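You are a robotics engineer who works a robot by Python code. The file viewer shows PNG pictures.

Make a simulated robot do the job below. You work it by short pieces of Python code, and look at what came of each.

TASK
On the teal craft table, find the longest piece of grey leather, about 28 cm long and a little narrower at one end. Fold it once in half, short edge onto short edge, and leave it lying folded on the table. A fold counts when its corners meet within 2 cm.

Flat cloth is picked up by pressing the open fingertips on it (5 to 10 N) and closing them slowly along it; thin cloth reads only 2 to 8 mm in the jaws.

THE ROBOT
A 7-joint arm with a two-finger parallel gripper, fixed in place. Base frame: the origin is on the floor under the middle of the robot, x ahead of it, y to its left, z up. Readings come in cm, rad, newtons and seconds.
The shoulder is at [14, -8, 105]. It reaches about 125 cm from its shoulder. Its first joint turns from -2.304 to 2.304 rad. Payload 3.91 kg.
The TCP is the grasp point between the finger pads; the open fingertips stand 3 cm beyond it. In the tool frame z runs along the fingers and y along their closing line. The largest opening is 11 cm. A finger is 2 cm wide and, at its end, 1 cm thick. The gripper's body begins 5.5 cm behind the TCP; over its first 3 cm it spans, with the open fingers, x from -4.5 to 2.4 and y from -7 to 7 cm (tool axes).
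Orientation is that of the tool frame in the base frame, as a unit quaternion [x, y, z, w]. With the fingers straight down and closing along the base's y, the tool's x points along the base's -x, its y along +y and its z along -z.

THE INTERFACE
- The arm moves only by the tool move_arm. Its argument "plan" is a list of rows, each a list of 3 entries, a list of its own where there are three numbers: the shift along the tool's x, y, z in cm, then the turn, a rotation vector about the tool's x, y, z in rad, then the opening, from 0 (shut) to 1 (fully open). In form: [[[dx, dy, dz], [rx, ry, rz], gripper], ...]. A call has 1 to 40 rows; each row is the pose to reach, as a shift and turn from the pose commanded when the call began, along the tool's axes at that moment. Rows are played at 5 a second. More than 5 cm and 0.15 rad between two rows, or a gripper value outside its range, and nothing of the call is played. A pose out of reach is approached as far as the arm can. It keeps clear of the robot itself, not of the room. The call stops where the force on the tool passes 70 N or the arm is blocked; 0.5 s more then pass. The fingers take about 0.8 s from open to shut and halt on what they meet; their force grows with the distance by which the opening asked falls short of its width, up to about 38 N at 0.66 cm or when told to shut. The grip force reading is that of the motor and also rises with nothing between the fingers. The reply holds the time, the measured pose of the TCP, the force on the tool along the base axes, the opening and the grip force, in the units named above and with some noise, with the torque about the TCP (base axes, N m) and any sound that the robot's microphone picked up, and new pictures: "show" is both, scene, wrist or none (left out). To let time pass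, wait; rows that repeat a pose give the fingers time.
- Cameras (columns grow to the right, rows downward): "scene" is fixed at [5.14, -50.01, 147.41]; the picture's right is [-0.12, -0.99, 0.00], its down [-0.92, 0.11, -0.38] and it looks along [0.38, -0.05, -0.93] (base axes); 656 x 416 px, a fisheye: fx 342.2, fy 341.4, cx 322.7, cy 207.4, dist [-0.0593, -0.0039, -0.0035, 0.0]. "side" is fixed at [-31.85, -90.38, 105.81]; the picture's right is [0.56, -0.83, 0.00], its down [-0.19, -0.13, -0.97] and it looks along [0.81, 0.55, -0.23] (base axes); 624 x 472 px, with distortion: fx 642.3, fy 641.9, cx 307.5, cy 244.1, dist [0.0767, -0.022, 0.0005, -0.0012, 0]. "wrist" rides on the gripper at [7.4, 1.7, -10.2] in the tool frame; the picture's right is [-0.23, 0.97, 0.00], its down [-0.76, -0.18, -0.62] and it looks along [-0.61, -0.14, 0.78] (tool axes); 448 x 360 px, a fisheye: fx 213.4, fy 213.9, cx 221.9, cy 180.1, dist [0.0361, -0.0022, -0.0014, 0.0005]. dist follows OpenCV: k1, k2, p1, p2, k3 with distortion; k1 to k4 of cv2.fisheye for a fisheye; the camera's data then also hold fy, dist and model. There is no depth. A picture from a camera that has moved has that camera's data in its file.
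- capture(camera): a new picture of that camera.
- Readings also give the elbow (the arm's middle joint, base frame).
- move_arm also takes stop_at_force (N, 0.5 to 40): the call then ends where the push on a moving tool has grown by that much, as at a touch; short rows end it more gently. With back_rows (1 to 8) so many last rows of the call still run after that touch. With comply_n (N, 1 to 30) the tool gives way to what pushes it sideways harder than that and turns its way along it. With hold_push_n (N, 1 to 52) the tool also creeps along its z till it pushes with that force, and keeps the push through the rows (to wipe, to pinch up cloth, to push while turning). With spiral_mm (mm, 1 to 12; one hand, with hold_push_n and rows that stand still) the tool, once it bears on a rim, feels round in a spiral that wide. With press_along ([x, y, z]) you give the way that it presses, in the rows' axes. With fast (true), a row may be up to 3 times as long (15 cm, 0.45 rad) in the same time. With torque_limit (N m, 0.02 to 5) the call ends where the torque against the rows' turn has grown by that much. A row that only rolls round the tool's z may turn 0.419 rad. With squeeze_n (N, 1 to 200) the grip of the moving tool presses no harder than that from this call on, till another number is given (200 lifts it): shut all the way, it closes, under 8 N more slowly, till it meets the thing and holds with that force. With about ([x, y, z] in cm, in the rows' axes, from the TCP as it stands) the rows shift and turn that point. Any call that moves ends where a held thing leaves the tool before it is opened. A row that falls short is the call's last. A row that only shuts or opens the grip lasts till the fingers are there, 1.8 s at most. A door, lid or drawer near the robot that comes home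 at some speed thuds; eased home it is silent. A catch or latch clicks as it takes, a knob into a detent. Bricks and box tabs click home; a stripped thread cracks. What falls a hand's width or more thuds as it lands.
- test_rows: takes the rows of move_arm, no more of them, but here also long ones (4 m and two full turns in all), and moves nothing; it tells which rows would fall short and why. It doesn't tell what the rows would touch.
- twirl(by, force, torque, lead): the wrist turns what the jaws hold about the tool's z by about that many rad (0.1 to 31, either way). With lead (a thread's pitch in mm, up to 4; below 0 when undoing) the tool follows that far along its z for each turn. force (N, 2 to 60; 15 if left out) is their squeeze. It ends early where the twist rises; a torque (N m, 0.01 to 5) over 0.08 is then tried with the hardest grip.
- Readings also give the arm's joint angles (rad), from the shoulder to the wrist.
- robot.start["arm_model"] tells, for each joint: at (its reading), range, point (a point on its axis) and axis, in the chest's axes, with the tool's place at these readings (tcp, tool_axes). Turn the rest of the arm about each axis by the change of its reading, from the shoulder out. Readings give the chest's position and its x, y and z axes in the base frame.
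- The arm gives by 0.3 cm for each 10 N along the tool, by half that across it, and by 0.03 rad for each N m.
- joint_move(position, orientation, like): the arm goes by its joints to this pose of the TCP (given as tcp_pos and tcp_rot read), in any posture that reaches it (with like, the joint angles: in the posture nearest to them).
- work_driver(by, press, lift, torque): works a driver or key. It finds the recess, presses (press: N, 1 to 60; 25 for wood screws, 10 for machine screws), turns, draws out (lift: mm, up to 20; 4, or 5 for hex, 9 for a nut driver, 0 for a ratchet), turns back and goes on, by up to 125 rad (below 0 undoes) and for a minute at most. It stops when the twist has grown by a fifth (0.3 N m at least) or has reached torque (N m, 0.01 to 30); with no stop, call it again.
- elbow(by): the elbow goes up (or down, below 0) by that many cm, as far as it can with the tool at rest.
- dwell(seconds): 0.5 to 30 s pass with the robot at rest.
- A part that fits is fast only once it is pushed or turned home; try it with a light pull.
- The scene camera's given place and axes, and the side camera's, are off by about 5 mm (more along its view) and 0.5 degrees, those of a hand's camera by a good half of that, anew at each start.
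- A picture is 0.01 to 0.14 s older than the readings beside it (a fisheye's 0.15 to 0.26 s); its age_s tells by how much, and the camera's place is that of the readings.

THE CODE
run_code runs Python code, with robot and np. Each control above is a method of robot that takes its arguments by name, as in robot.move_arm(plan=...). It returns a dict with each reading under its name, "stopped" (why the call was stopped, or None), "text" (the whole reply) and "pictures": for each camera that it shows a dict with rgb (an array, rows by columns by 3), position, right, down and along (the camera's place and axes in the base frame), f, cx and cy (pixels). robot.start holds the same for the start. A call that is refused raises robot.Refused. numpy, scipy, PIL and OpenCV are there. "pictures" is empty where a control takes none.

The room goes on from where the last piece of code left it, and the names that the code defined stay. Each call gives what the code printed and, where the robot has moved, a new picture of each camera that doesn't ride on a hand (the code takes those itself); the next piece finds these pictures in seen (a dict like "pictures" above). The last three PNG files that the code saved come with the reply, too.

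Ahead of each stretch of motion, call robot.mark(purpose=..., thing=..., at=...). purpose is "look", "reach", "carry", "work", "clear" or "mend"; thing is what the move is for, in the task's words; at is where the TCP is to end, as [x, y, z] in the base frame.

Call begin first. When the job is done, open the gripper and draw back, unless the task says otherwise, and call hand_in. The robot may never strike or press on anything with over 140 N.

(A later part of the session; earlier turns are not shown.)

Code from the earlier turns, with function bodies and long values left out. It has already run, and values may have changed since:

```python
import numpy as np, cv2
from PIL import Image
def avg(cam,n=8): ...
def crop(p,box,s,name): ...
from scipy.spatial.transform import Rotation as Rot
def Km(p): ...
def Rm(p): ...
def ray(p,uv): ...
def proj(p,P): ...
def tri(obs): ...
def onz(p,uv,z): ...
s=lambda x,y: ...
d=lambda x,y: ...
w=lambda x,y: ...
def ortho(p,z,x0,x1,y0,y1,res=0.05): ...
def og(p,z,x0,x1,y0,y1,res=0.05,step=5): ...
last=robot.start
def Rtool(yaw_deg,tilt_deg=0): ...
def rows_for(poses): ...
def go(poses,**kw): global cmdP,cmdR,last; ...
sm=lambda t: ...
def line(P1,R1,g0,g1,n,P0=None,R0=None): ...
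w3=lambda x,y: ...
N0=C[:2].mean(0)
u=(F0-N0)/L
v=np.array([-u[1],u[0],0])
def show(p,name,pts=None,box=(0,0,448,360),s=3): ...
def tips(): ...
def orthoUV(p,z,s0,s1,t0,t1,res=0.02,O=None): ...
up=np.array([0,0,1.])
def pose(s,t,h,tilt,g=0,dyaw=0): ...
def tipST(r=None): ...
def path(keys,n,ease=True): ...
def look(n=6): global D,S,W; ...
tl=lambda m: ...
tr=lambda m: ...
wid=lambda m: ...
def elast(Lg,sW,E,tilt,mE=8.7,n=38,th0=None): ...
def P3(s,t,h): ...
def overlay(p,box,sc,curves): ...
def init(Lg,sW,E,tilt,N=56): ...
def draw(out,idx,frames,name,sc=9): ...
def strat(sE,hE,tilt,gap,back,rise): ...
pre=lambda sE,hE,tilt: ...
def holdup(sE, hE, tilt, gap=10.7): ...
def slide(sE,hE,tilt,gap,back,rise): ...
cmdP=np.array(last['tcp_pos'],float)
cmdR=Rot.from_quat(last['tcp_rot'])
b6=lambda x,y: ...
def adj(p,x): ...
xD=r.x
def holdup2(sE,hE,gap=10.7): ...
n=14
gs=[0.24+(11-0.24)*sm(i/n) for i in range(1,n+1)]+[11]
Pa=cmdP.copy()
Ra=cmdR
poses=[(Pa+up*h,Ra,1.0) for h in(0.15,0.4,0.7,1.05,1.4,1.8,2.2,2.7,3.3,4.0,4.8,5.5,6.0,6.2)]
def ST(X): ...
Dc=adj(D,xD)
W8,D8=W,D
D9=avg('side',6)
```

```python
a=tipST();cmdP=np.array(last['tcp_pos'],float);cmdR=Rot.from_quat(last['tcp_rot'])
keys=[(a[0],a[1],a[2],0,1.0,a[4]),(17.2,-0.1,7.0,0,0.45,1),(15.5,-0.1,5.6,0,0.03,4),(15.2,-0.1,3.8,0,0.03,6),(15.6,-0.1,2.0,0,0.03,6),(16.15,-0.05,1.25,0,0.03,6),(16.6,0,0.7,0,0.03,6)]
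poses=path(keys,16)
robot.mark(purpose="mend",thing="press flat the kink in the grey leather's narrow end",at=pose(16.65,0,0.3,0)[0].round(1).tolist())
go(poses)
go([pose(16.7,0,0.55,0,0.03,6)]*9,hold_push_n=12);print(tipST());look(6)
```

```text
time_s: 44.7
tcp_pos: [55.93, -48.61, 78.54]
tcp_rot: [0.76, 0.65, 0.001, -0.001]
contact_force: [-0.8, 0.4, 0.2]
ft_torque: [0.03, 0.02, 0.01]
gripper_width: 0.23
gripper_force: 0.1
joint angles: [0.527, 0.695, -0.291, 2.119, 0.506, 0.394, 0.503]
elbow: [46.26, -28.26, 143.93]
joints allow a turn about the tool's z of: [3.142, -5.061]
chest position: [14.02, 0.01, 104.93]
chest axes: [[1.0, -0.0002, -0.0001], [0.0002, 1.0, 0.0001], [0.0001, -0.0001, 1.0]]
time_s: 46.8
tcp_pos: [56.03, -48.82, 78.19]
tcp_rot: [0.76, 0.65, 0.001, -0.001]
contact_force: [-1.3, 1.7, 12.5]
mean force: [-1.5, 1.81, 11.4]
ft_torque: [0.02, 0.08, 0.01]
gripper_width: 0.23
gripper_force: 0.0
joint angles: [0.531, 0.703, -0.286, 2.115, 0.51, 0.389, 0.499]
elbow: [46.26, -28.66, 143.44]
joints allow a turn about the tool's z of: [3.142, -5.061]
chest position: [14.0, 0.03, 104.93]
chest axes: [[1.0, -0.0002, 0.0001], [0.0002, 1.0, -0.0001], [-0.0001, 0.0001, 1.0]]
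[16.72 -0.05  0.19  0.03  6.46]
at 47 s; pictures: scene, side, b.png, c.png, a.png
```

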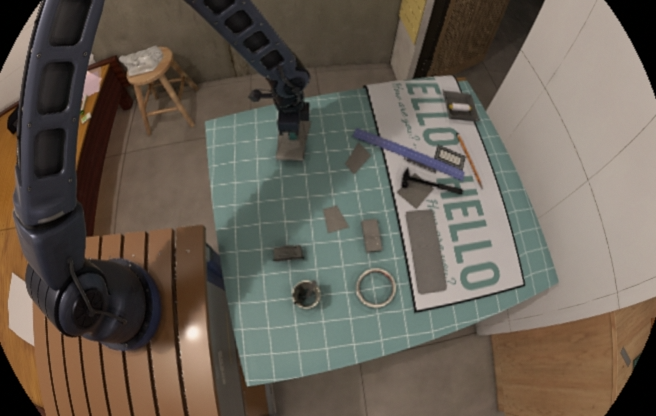

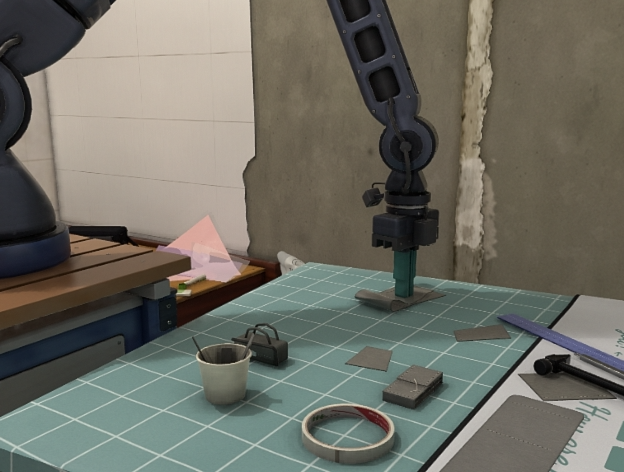

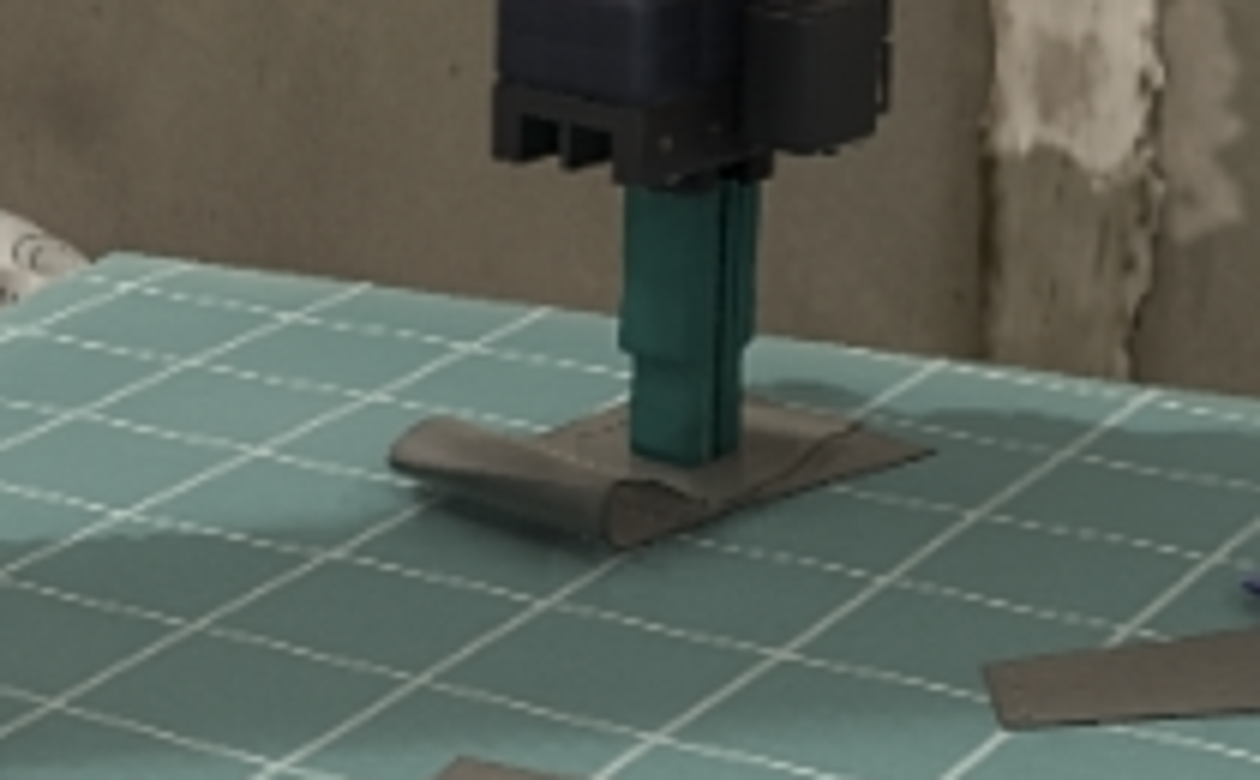

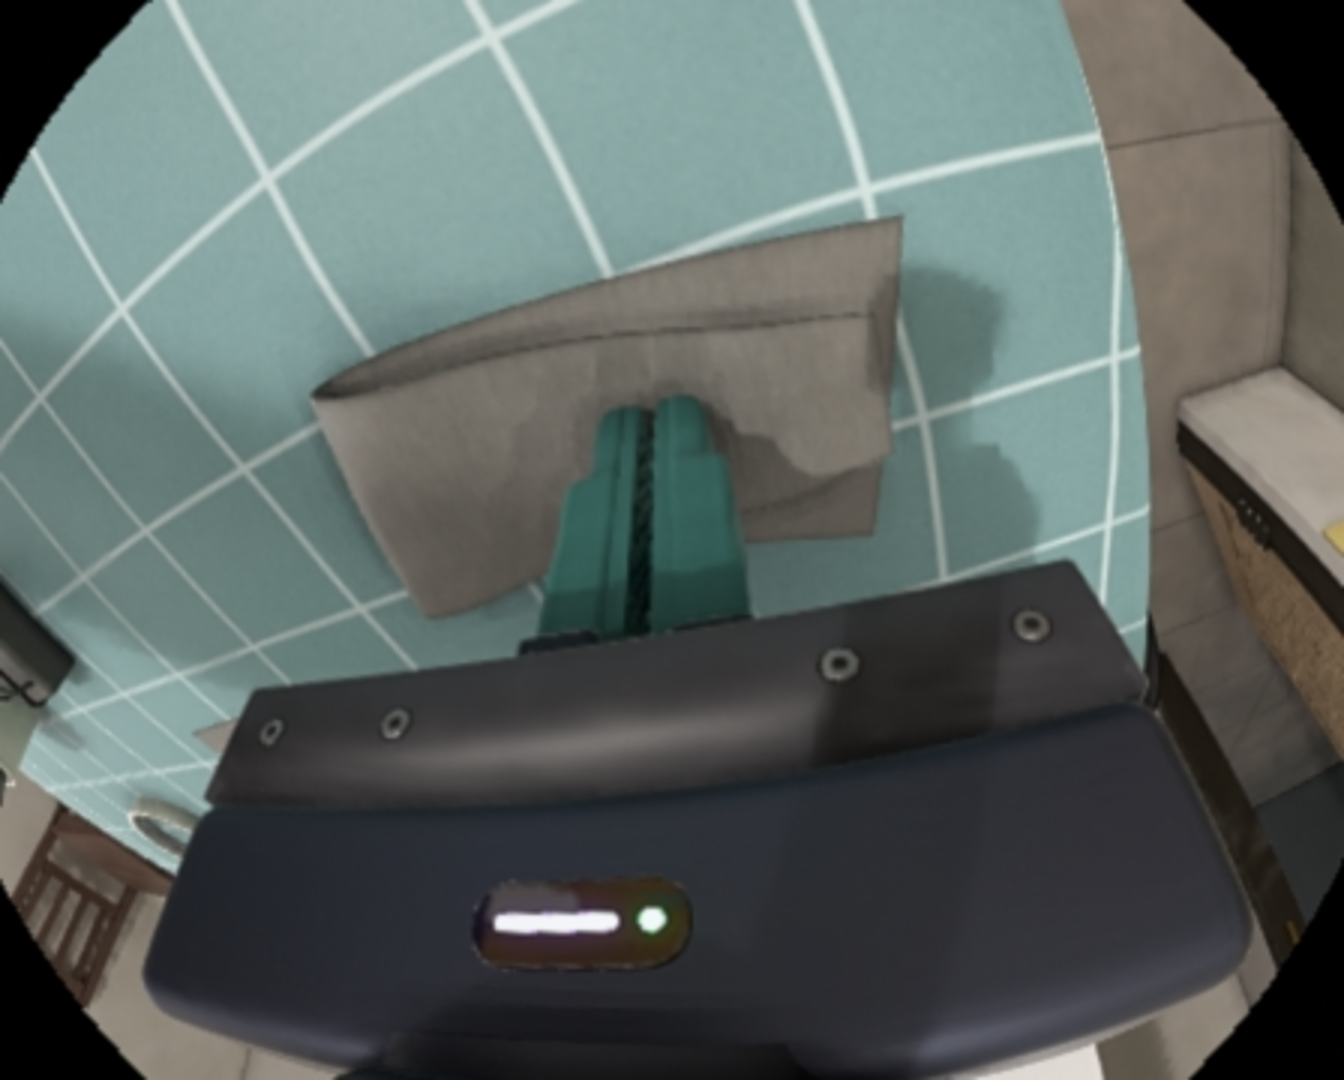

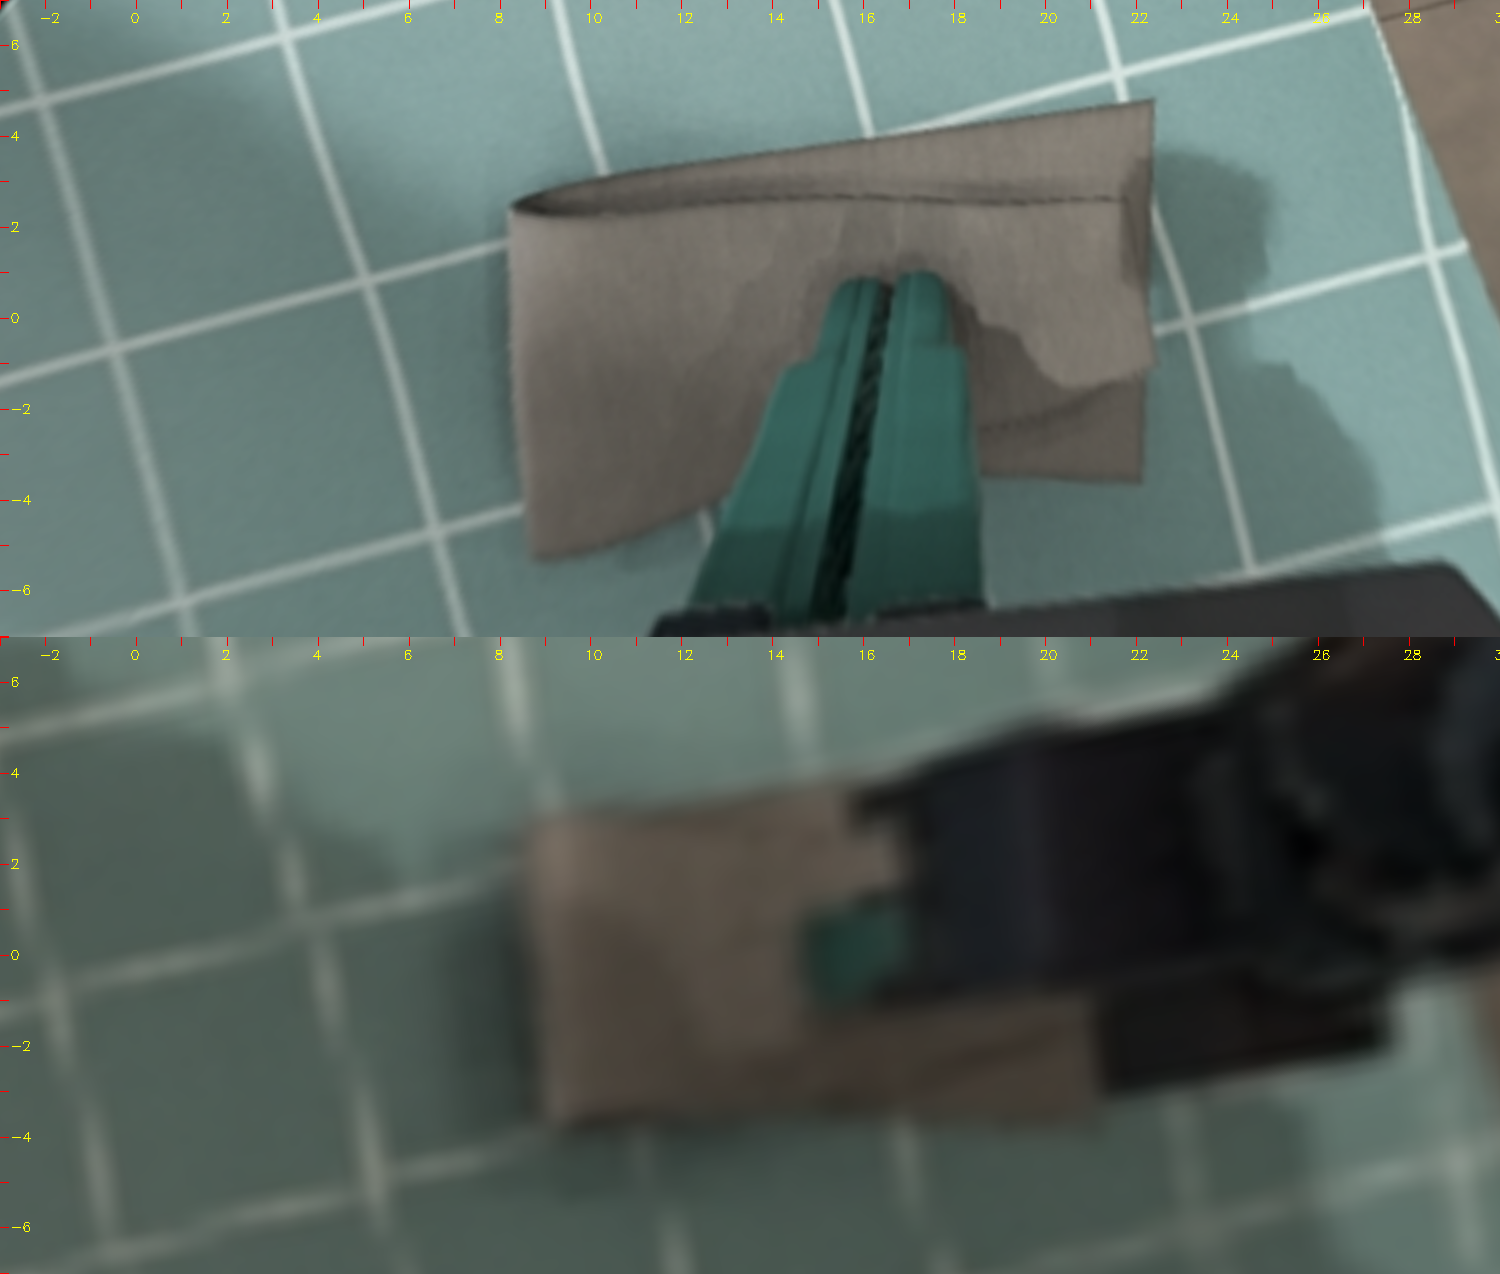

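```python
print(robot.dwell(seconds=3)['text'])
poses=path([(16.72,-0.05,0.2,0,0.03,6),(16.65,-0.05,1.2,0,0.03,6),(16.0,-0.05,3.2,0,0.03,6),(15.6,-0.05,5,0,0.03,6)],9)
robot.mark(purpose="clear",thing="lift off the folded grey leather",at=poses[-1][0].round(1).tolist())
go(poses);print(tipST());look(8)
```

```text
time_s: 49.8
tcp_pos: [56.03, -48.82, 78.19]
tcp_rot: [0.76, 0.65, 0.001, -0.001]
contact_force: [-0.7, 1.3, 11.2]
mean force: [-1.65, 1.83, 11.68]
ft_torque: [0.01, 0.07, 0.0]
gripper_width: 0.23
gripper_force: 0.2
joint angles: [0.531, 0.703, -0.286, 2.115, 0.51, 0.389, 0.499]
elbow: [46.26, -28.66, 143.44]
chest position: [14.0, 0.03, 104.93]
chest axes: [[1.0, -0.0002, 0.0001], [0.0002, 1.0, -0.0001], [-0.0001, 0.0001, 1.0]]
time_s: 51.8
tcp_pos: [54.89, -48.52, 82.48]
tcp_rot: [0.76, 0.65, 0.002, 0.0]
contact_force: [0.2, -0.1, 0.6]
ft_torque: [-0.01, -0.03, 0.03]
gripper_width: 0.23
gripper_force: 0.1
joint angles: [0.497, 0.623, -0.337, 2.145, 0.473, 0.443, 0.52]
elbow: [44.19, -26.25, 146.4]
joints allow a turn about the tool's z of: [3.142, -5.061]
chest position: [14.02, 0.01, 104.93]
chest axes: [[1.0, -0.0002, -0.0001], [0.0002, 1.0, 0.0001], [0.0001, -0.0001, 1.0]]
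[15.55 -0.06  4.48 -0.13  6.46]
at 52 s; pictures: scene, side, b.png, c.png, a.png
```

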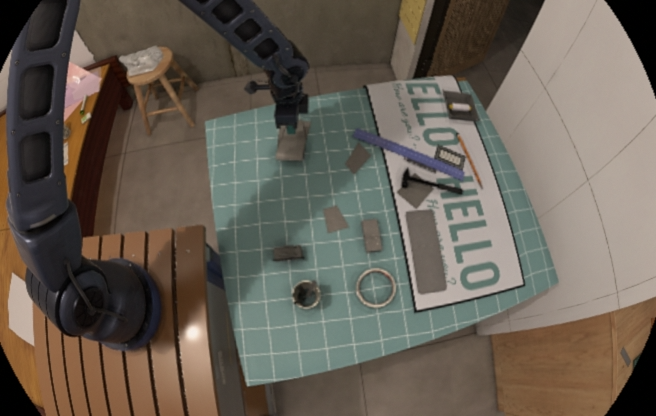

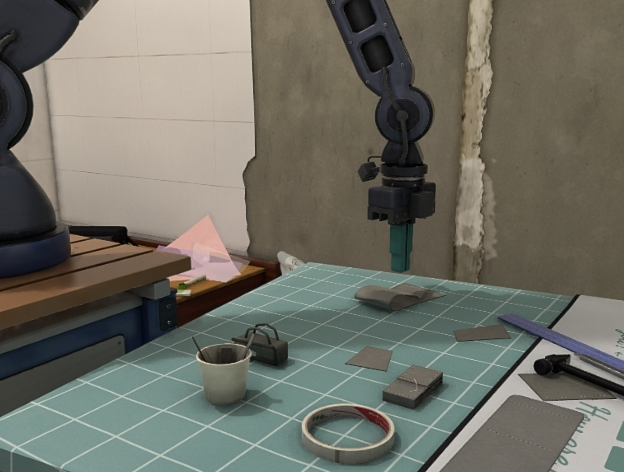

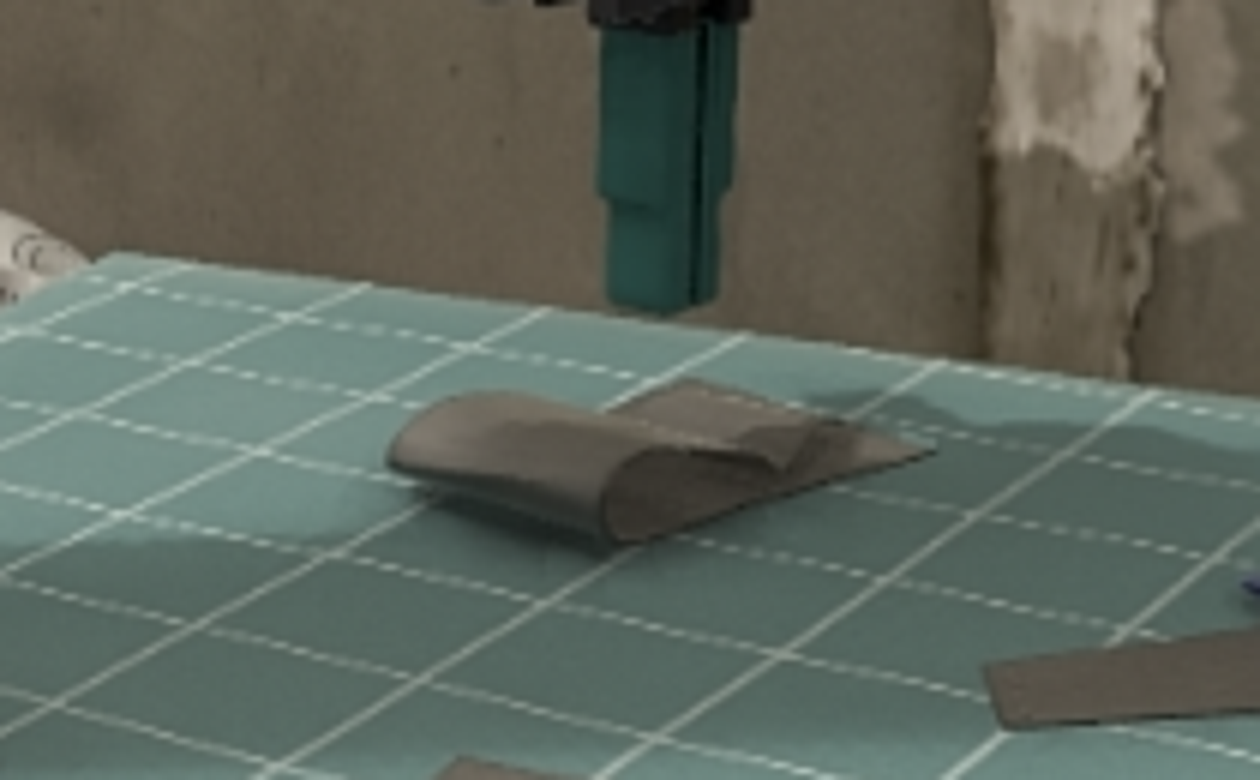

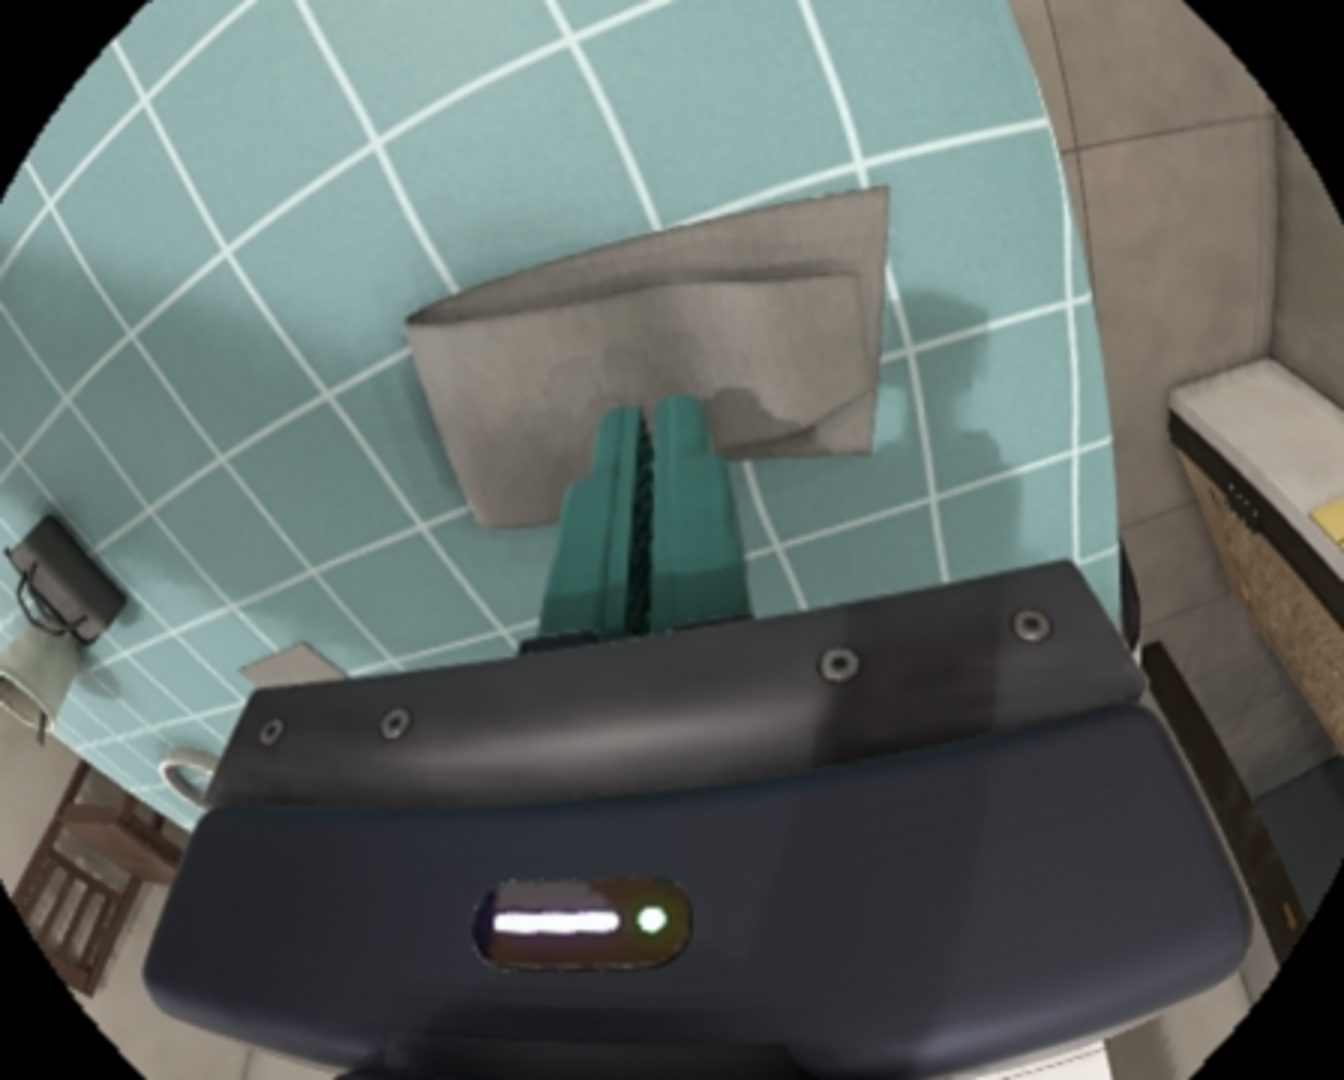

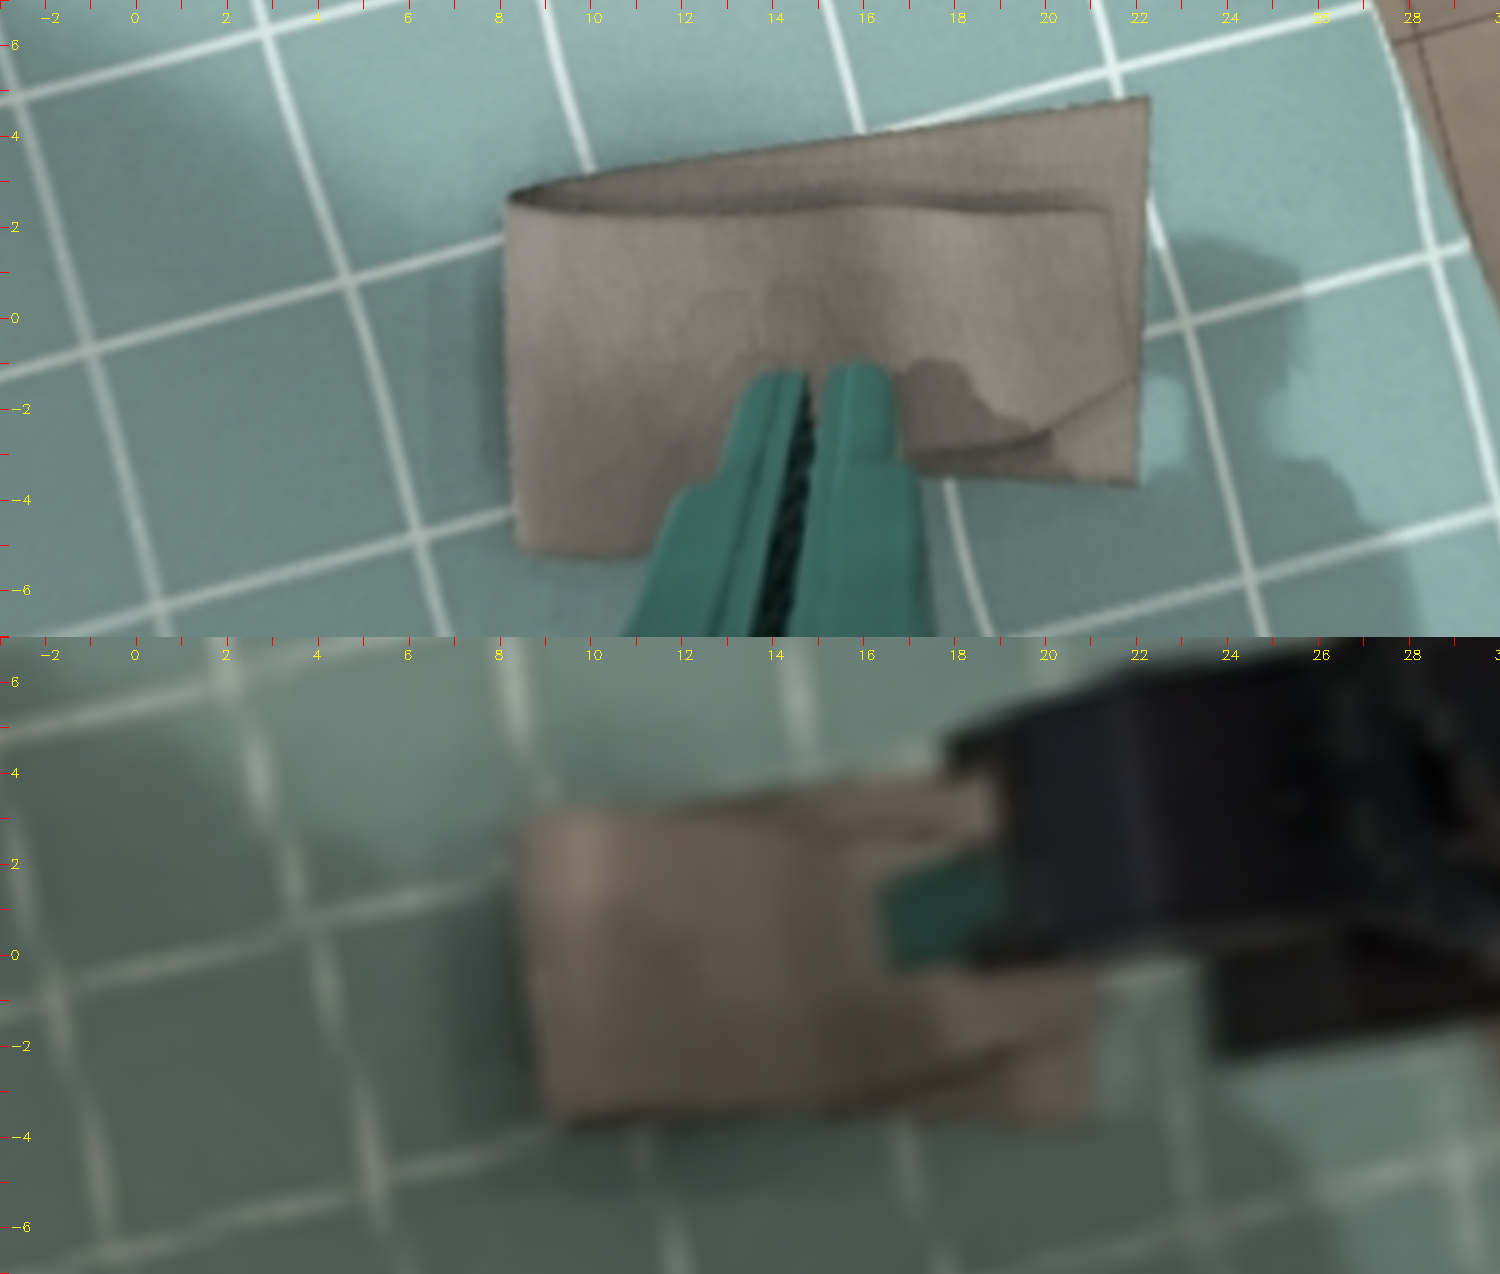

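```python
W=avg('wrist',20);D=avg('side',20)
im=orthoUV(W,75.2,17,25,-5,6,0.011);im=np.clip((im.astype(float)-70)*2.5,0,255).astype(np.uint8);Image.fromarray(im).save('a.png')
cur=[]
for t in(3.0,-3.6):
    for h in(0,1,2,3): cur.append((P3([8,22],[t,t],[h,h]),(255,0,0) if t>0 else (0,0,255)))
    for s_ in(8,10,12,14,16,18,20,22): cur.append((P3([s_,s_],[t,t],[0,3]),(255,0,0) if t>0 else (0,0,255)))
Image.fromarray(overlay(adj(D,xD),(345,265,455,320),13,cur)).save('b.png')
```

```text
at 52 s; pictures: a.png, b.png
```

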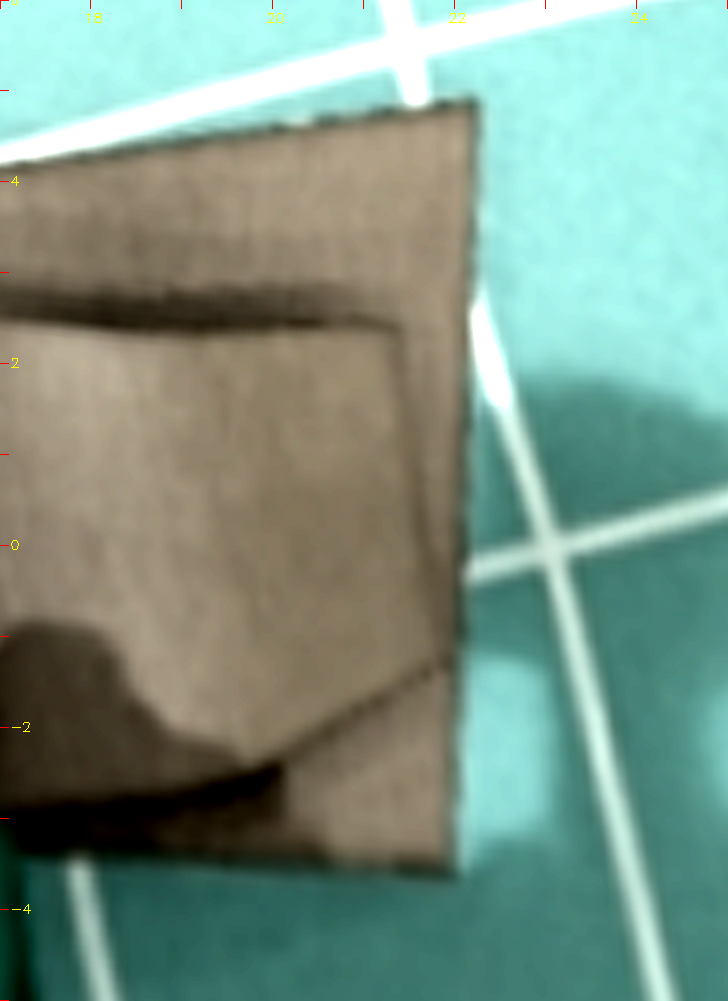

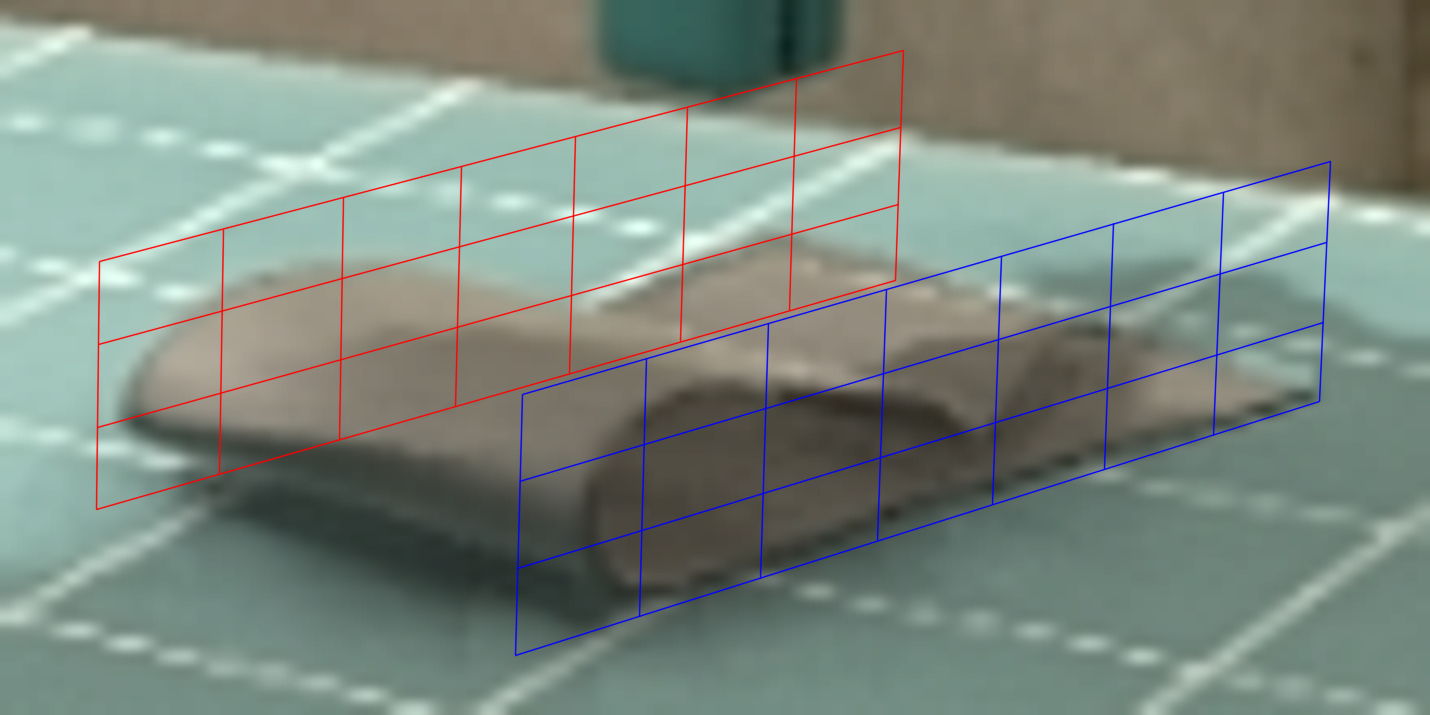

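```python
a=tipST();cmdP=np.array(last['tcp_pos'],float);cmdR=Rot.from_quat(last['tcp_rot'])
keys=[(a[0],a[1],a[2],0,0.03,a[4]),(12.3,-0.2,4.5,0,0.03,6),(10.2,-0.3,3.6,0,0.03,6),(9.9,-0.3,2.6,0,0.03,6),(9.9,-0.3,0.9,0,0.03,6)]
poses=path(keys,13)
robot.mark(purpose="work",thing="press down the fold of the grey leather",at=pose(9.9,-0.3,0.3,0)[0].round(1).tolist())
go(poses);print(tipST());look(10)
im=orthoUV(W,75.2,17,25,-5,6,0.011);im=np.clip((im.astype(float)-70)*2.5,0,255).astype(np.uint8);Image.fromarray(im).save('c.png')
```

```text
time_s: 54.8
tcp_pos: [49.34, -47.18, 79.0]
tcp_rot: [0.764, 0.646, 0.002, 0.0]
contact_force: [0.8, 0.2, -0.2]
ft_torque: [0.0, -0.01, -0.02]
gripper_width: 0.23
gripper_force: 0.1
joint angles: [0.613, 0.637, -0.257, 2.248, 0.524, 0.311, 0.412]
elbow: [42.44, -29.21, 146.05]
joints allow a turn about the tool's z of: [3.142, -5.061]
chest position: [14.02, 0.01, 104.93]
chest axes: [[1.0, -0.0002, -0.0001], [0.0002, 1.0, 0.0001], [0.0001, -0.0001, 1.0]]
[ 9.85 -0.24  1.   -0.13  5.82]
at 55 s; pictures: scene, side, b.png, a.png, c.png
```

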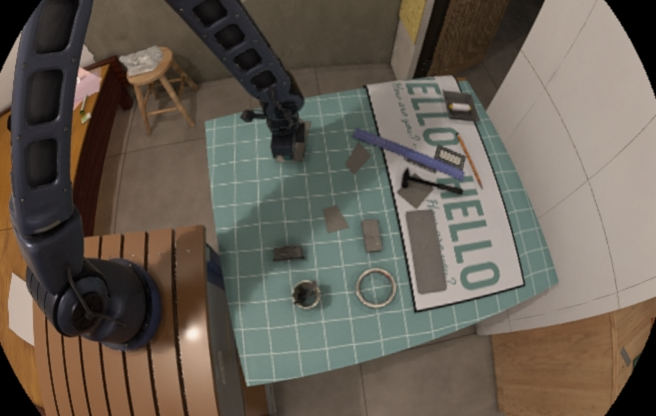

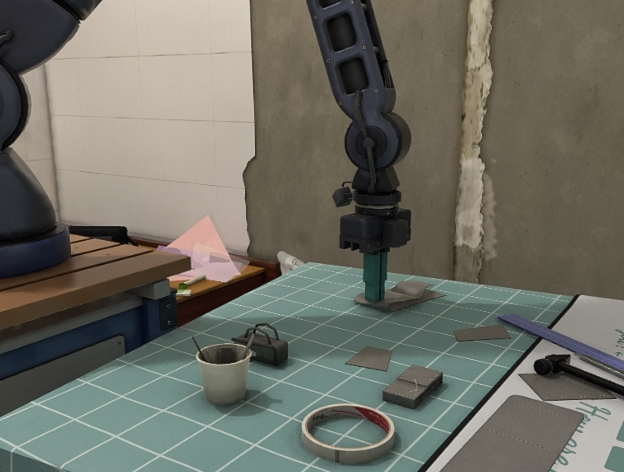

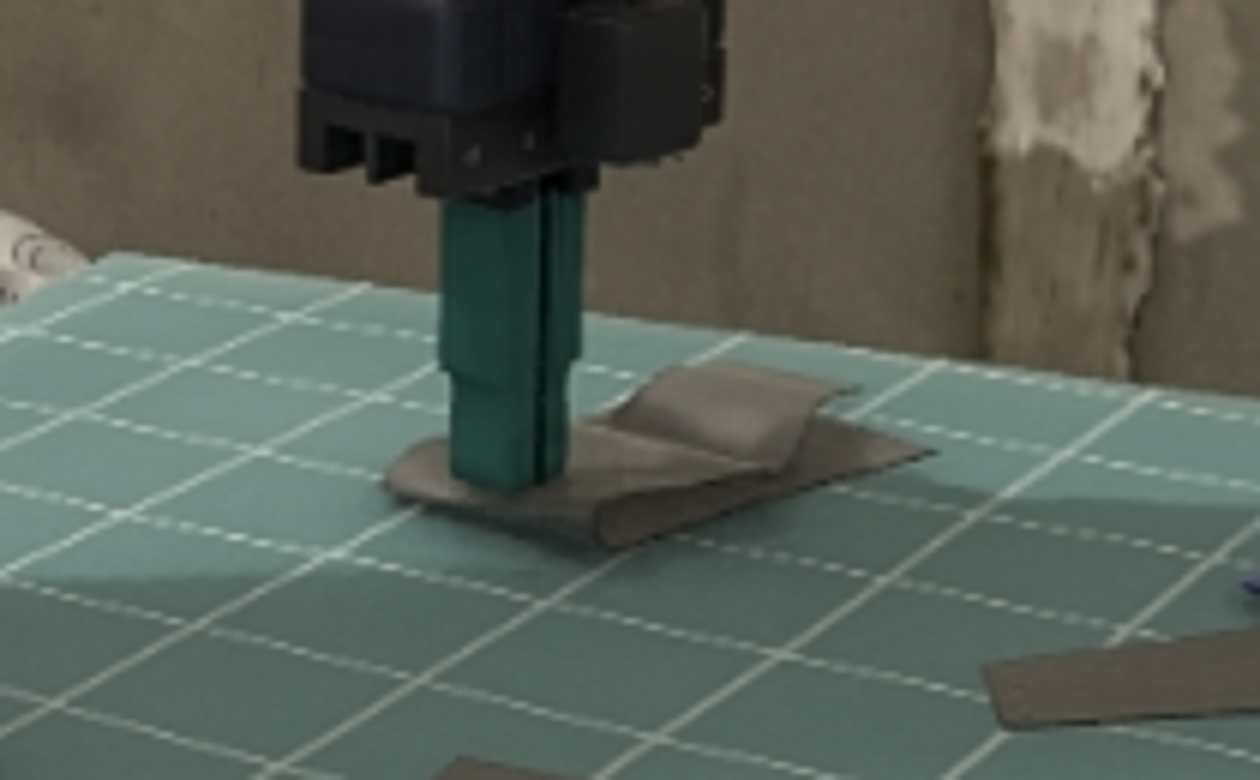

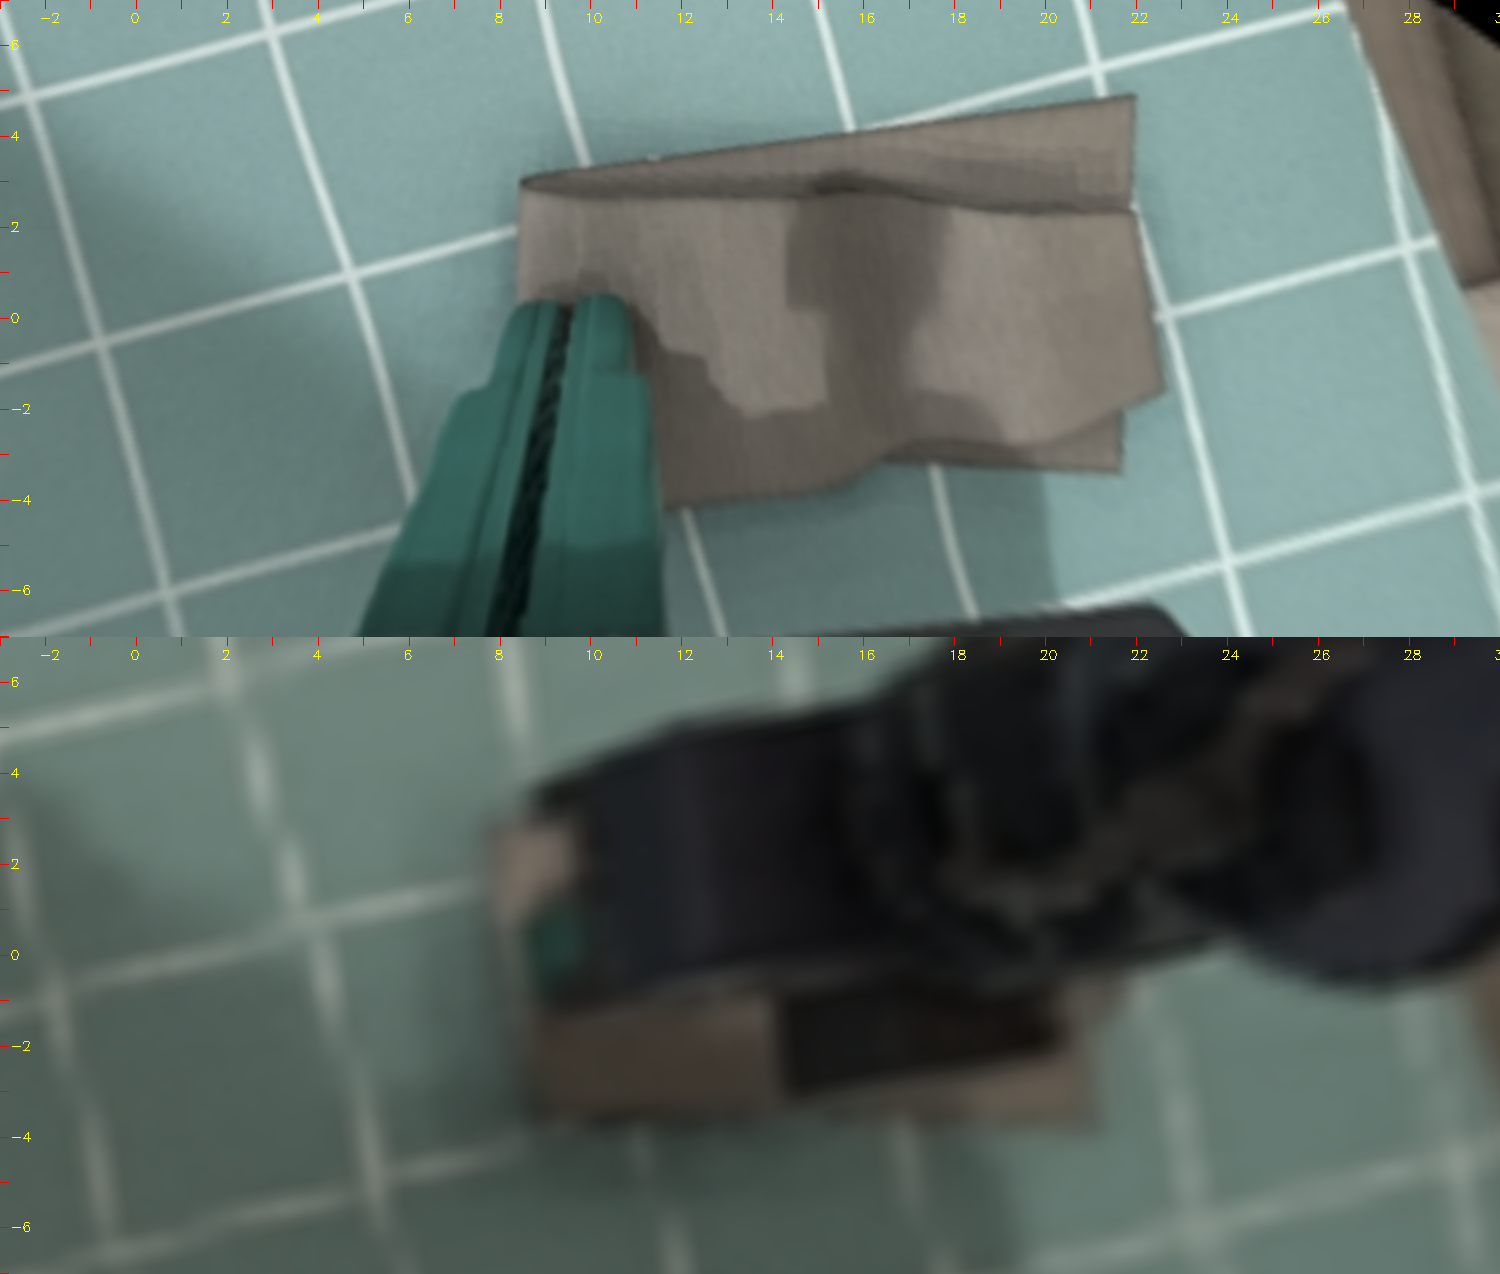

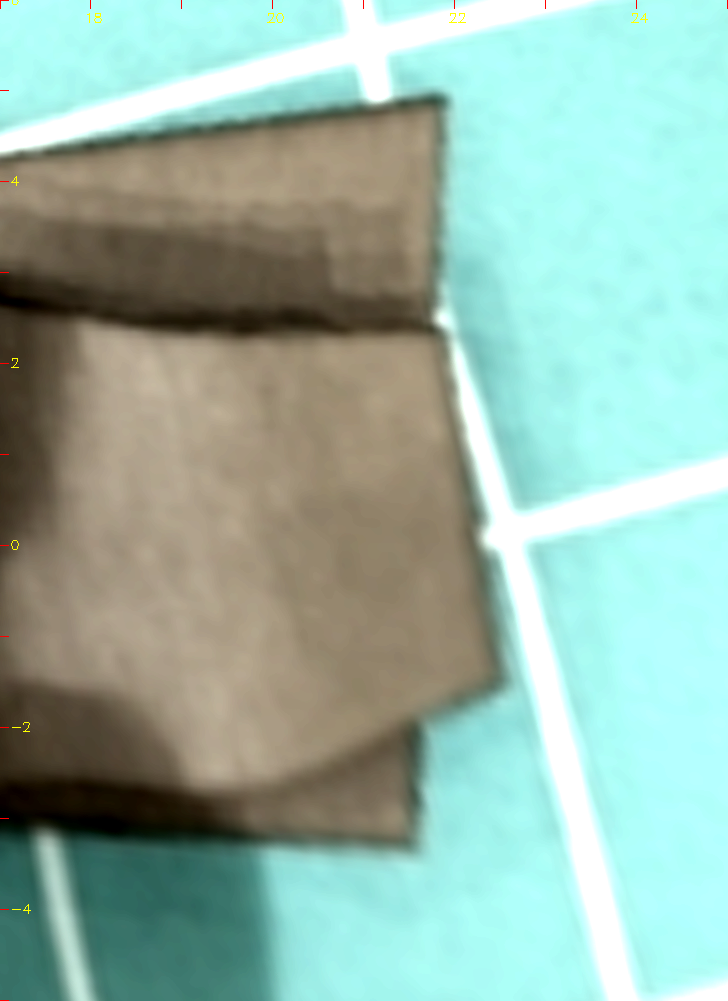

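```python
def fromOrtho(p,s,t,z=75.2):
    P=N0+s*u+t*v;P[2]=z;return proj(p,P)[0]
Dc=adj(D,xD)
for nm,a,b in[('tipR',(22.53,-1.55),(861,388)),('wideR',(21.6,-3.33),(935,452))]:
    X,e=tri([(W,fromOrtho(W,*a)),(Dc,b6(*b))]);print(nm,ST(X),e)
for h in(0.8,1.2): print(h,ST(onz(W,fromOrtho(W,21.85,2.37),75+h)[0]),ST(onz(W,fromOrtho(W,22.53,-1.55),75+h)[0]))
print(ST(onz(W,fromOrtho(W,21.92,4.93),75.1)[0]),ST(onz(W,fromOrtho(W,21.6,-3.33),75.1)[0]))
Image.fromarray(overlay(Dc,(345,265,455,320),13,cur)).save('b.png')
```

```text
tipR [21.84 -1.03  1.21] [0.13, 0.13]
wideR [21.83 -3.53  0.07] [0.11, 0.11]
0.8 [21.38  2.58  0.8 ] [22.03 -1.17  0.8 ]
1.2 [21.06  2.72  1.2 ] [21.69 -0.92  1.2 ]
[22.    4.91  0.1 ] [21.68 -3.41  0.1 ]
at 55 s; pictures: b.png
```

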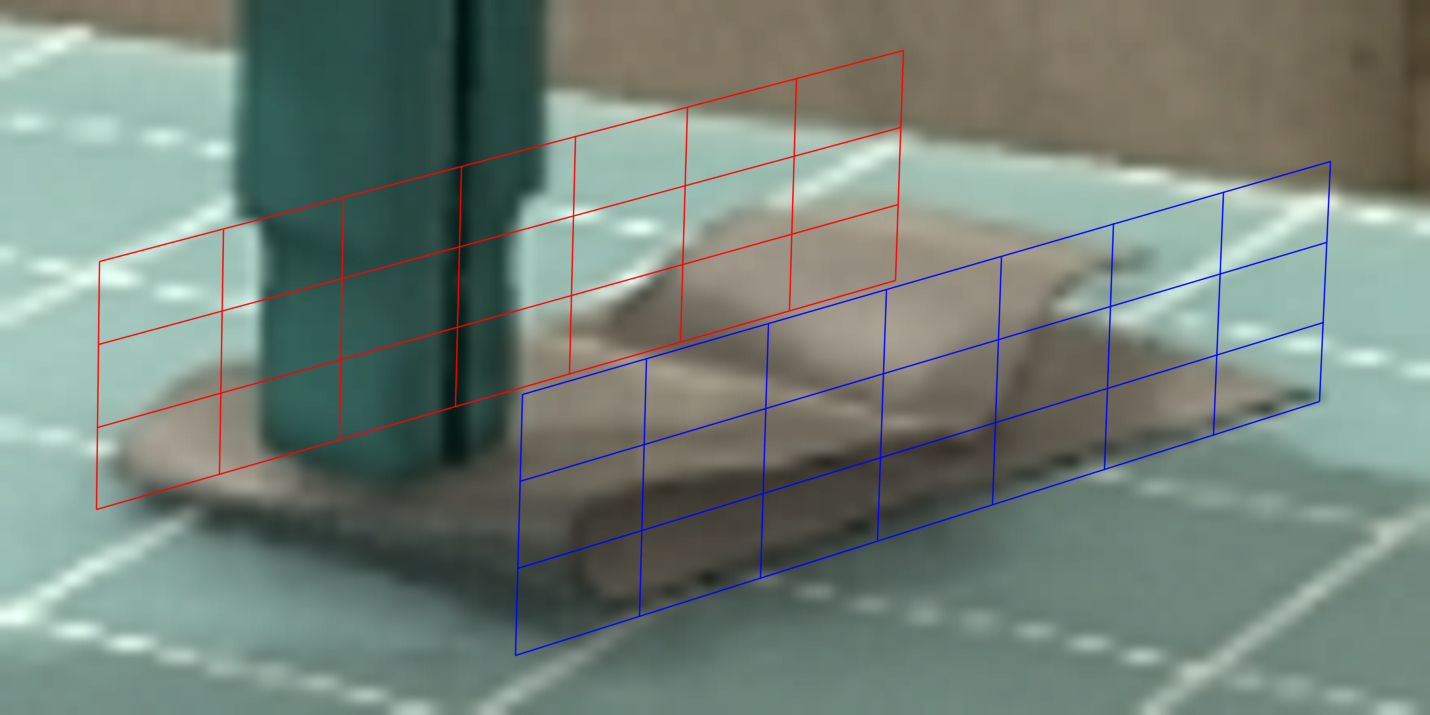

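```python
poses=[pose(s_,-0.3,h,0,0.03,6) for s_,h in[(10.05,0.92),(10.25,0.98),(10.35,1.15),(10.38,1.5),(10.38,2.0),(10.38,2.6),(10.5,3.4),(10.9,4.4),(11.5,5.3),(11.9,5.8)]]
robot.mark(purpose="clear",thing="ease off the fold of the grey leather",at=poses[-1][0].round(1).tolist())
go(poses);print(tipST());look(14)
im=orthoUV(W,75.2,17,25,-5,6,0.011);im=np.clip((im.astype(float)-70)*2.5,0,255).astype(np.uint8);Image.fromarray(im).save('c.png')
Image.fromarray(overlay(adj(D,xD),(345,265,455,320),13,cur)).save('b.png')
```

```text
time_s: 57.1
tcp_pos: [51.24, -47.72, 84.05]
tcp_rot: [0.764, 0.646, 0.002, 0.0]
contact_force: [0.2, -0.5, 0.5]
ft_torque: [0.02, 0.03, 0.01]
gripper_width: 0.23
gripper_force: 0.1
joint angles: [0.518, 0.567, -0.349, 2.217, 0.466, 0.426, 0.49]
elbow: [41.53, -25.62, 148.29]
joints allow a turn about the tool's z of: [3.142, -5.061]
chest position: [14.02, 0.01, 104.93]
chest axes: [[1.0, -0.0002, -0.0001], [0.0002, 1.0, 0.0001], [0.0001, -0.0001, 1.0]]
[11.82 -0.26  6.05 -0.13  5.82]
at 57 s; pictures: scene, side, a.png, c.png, b.png
```

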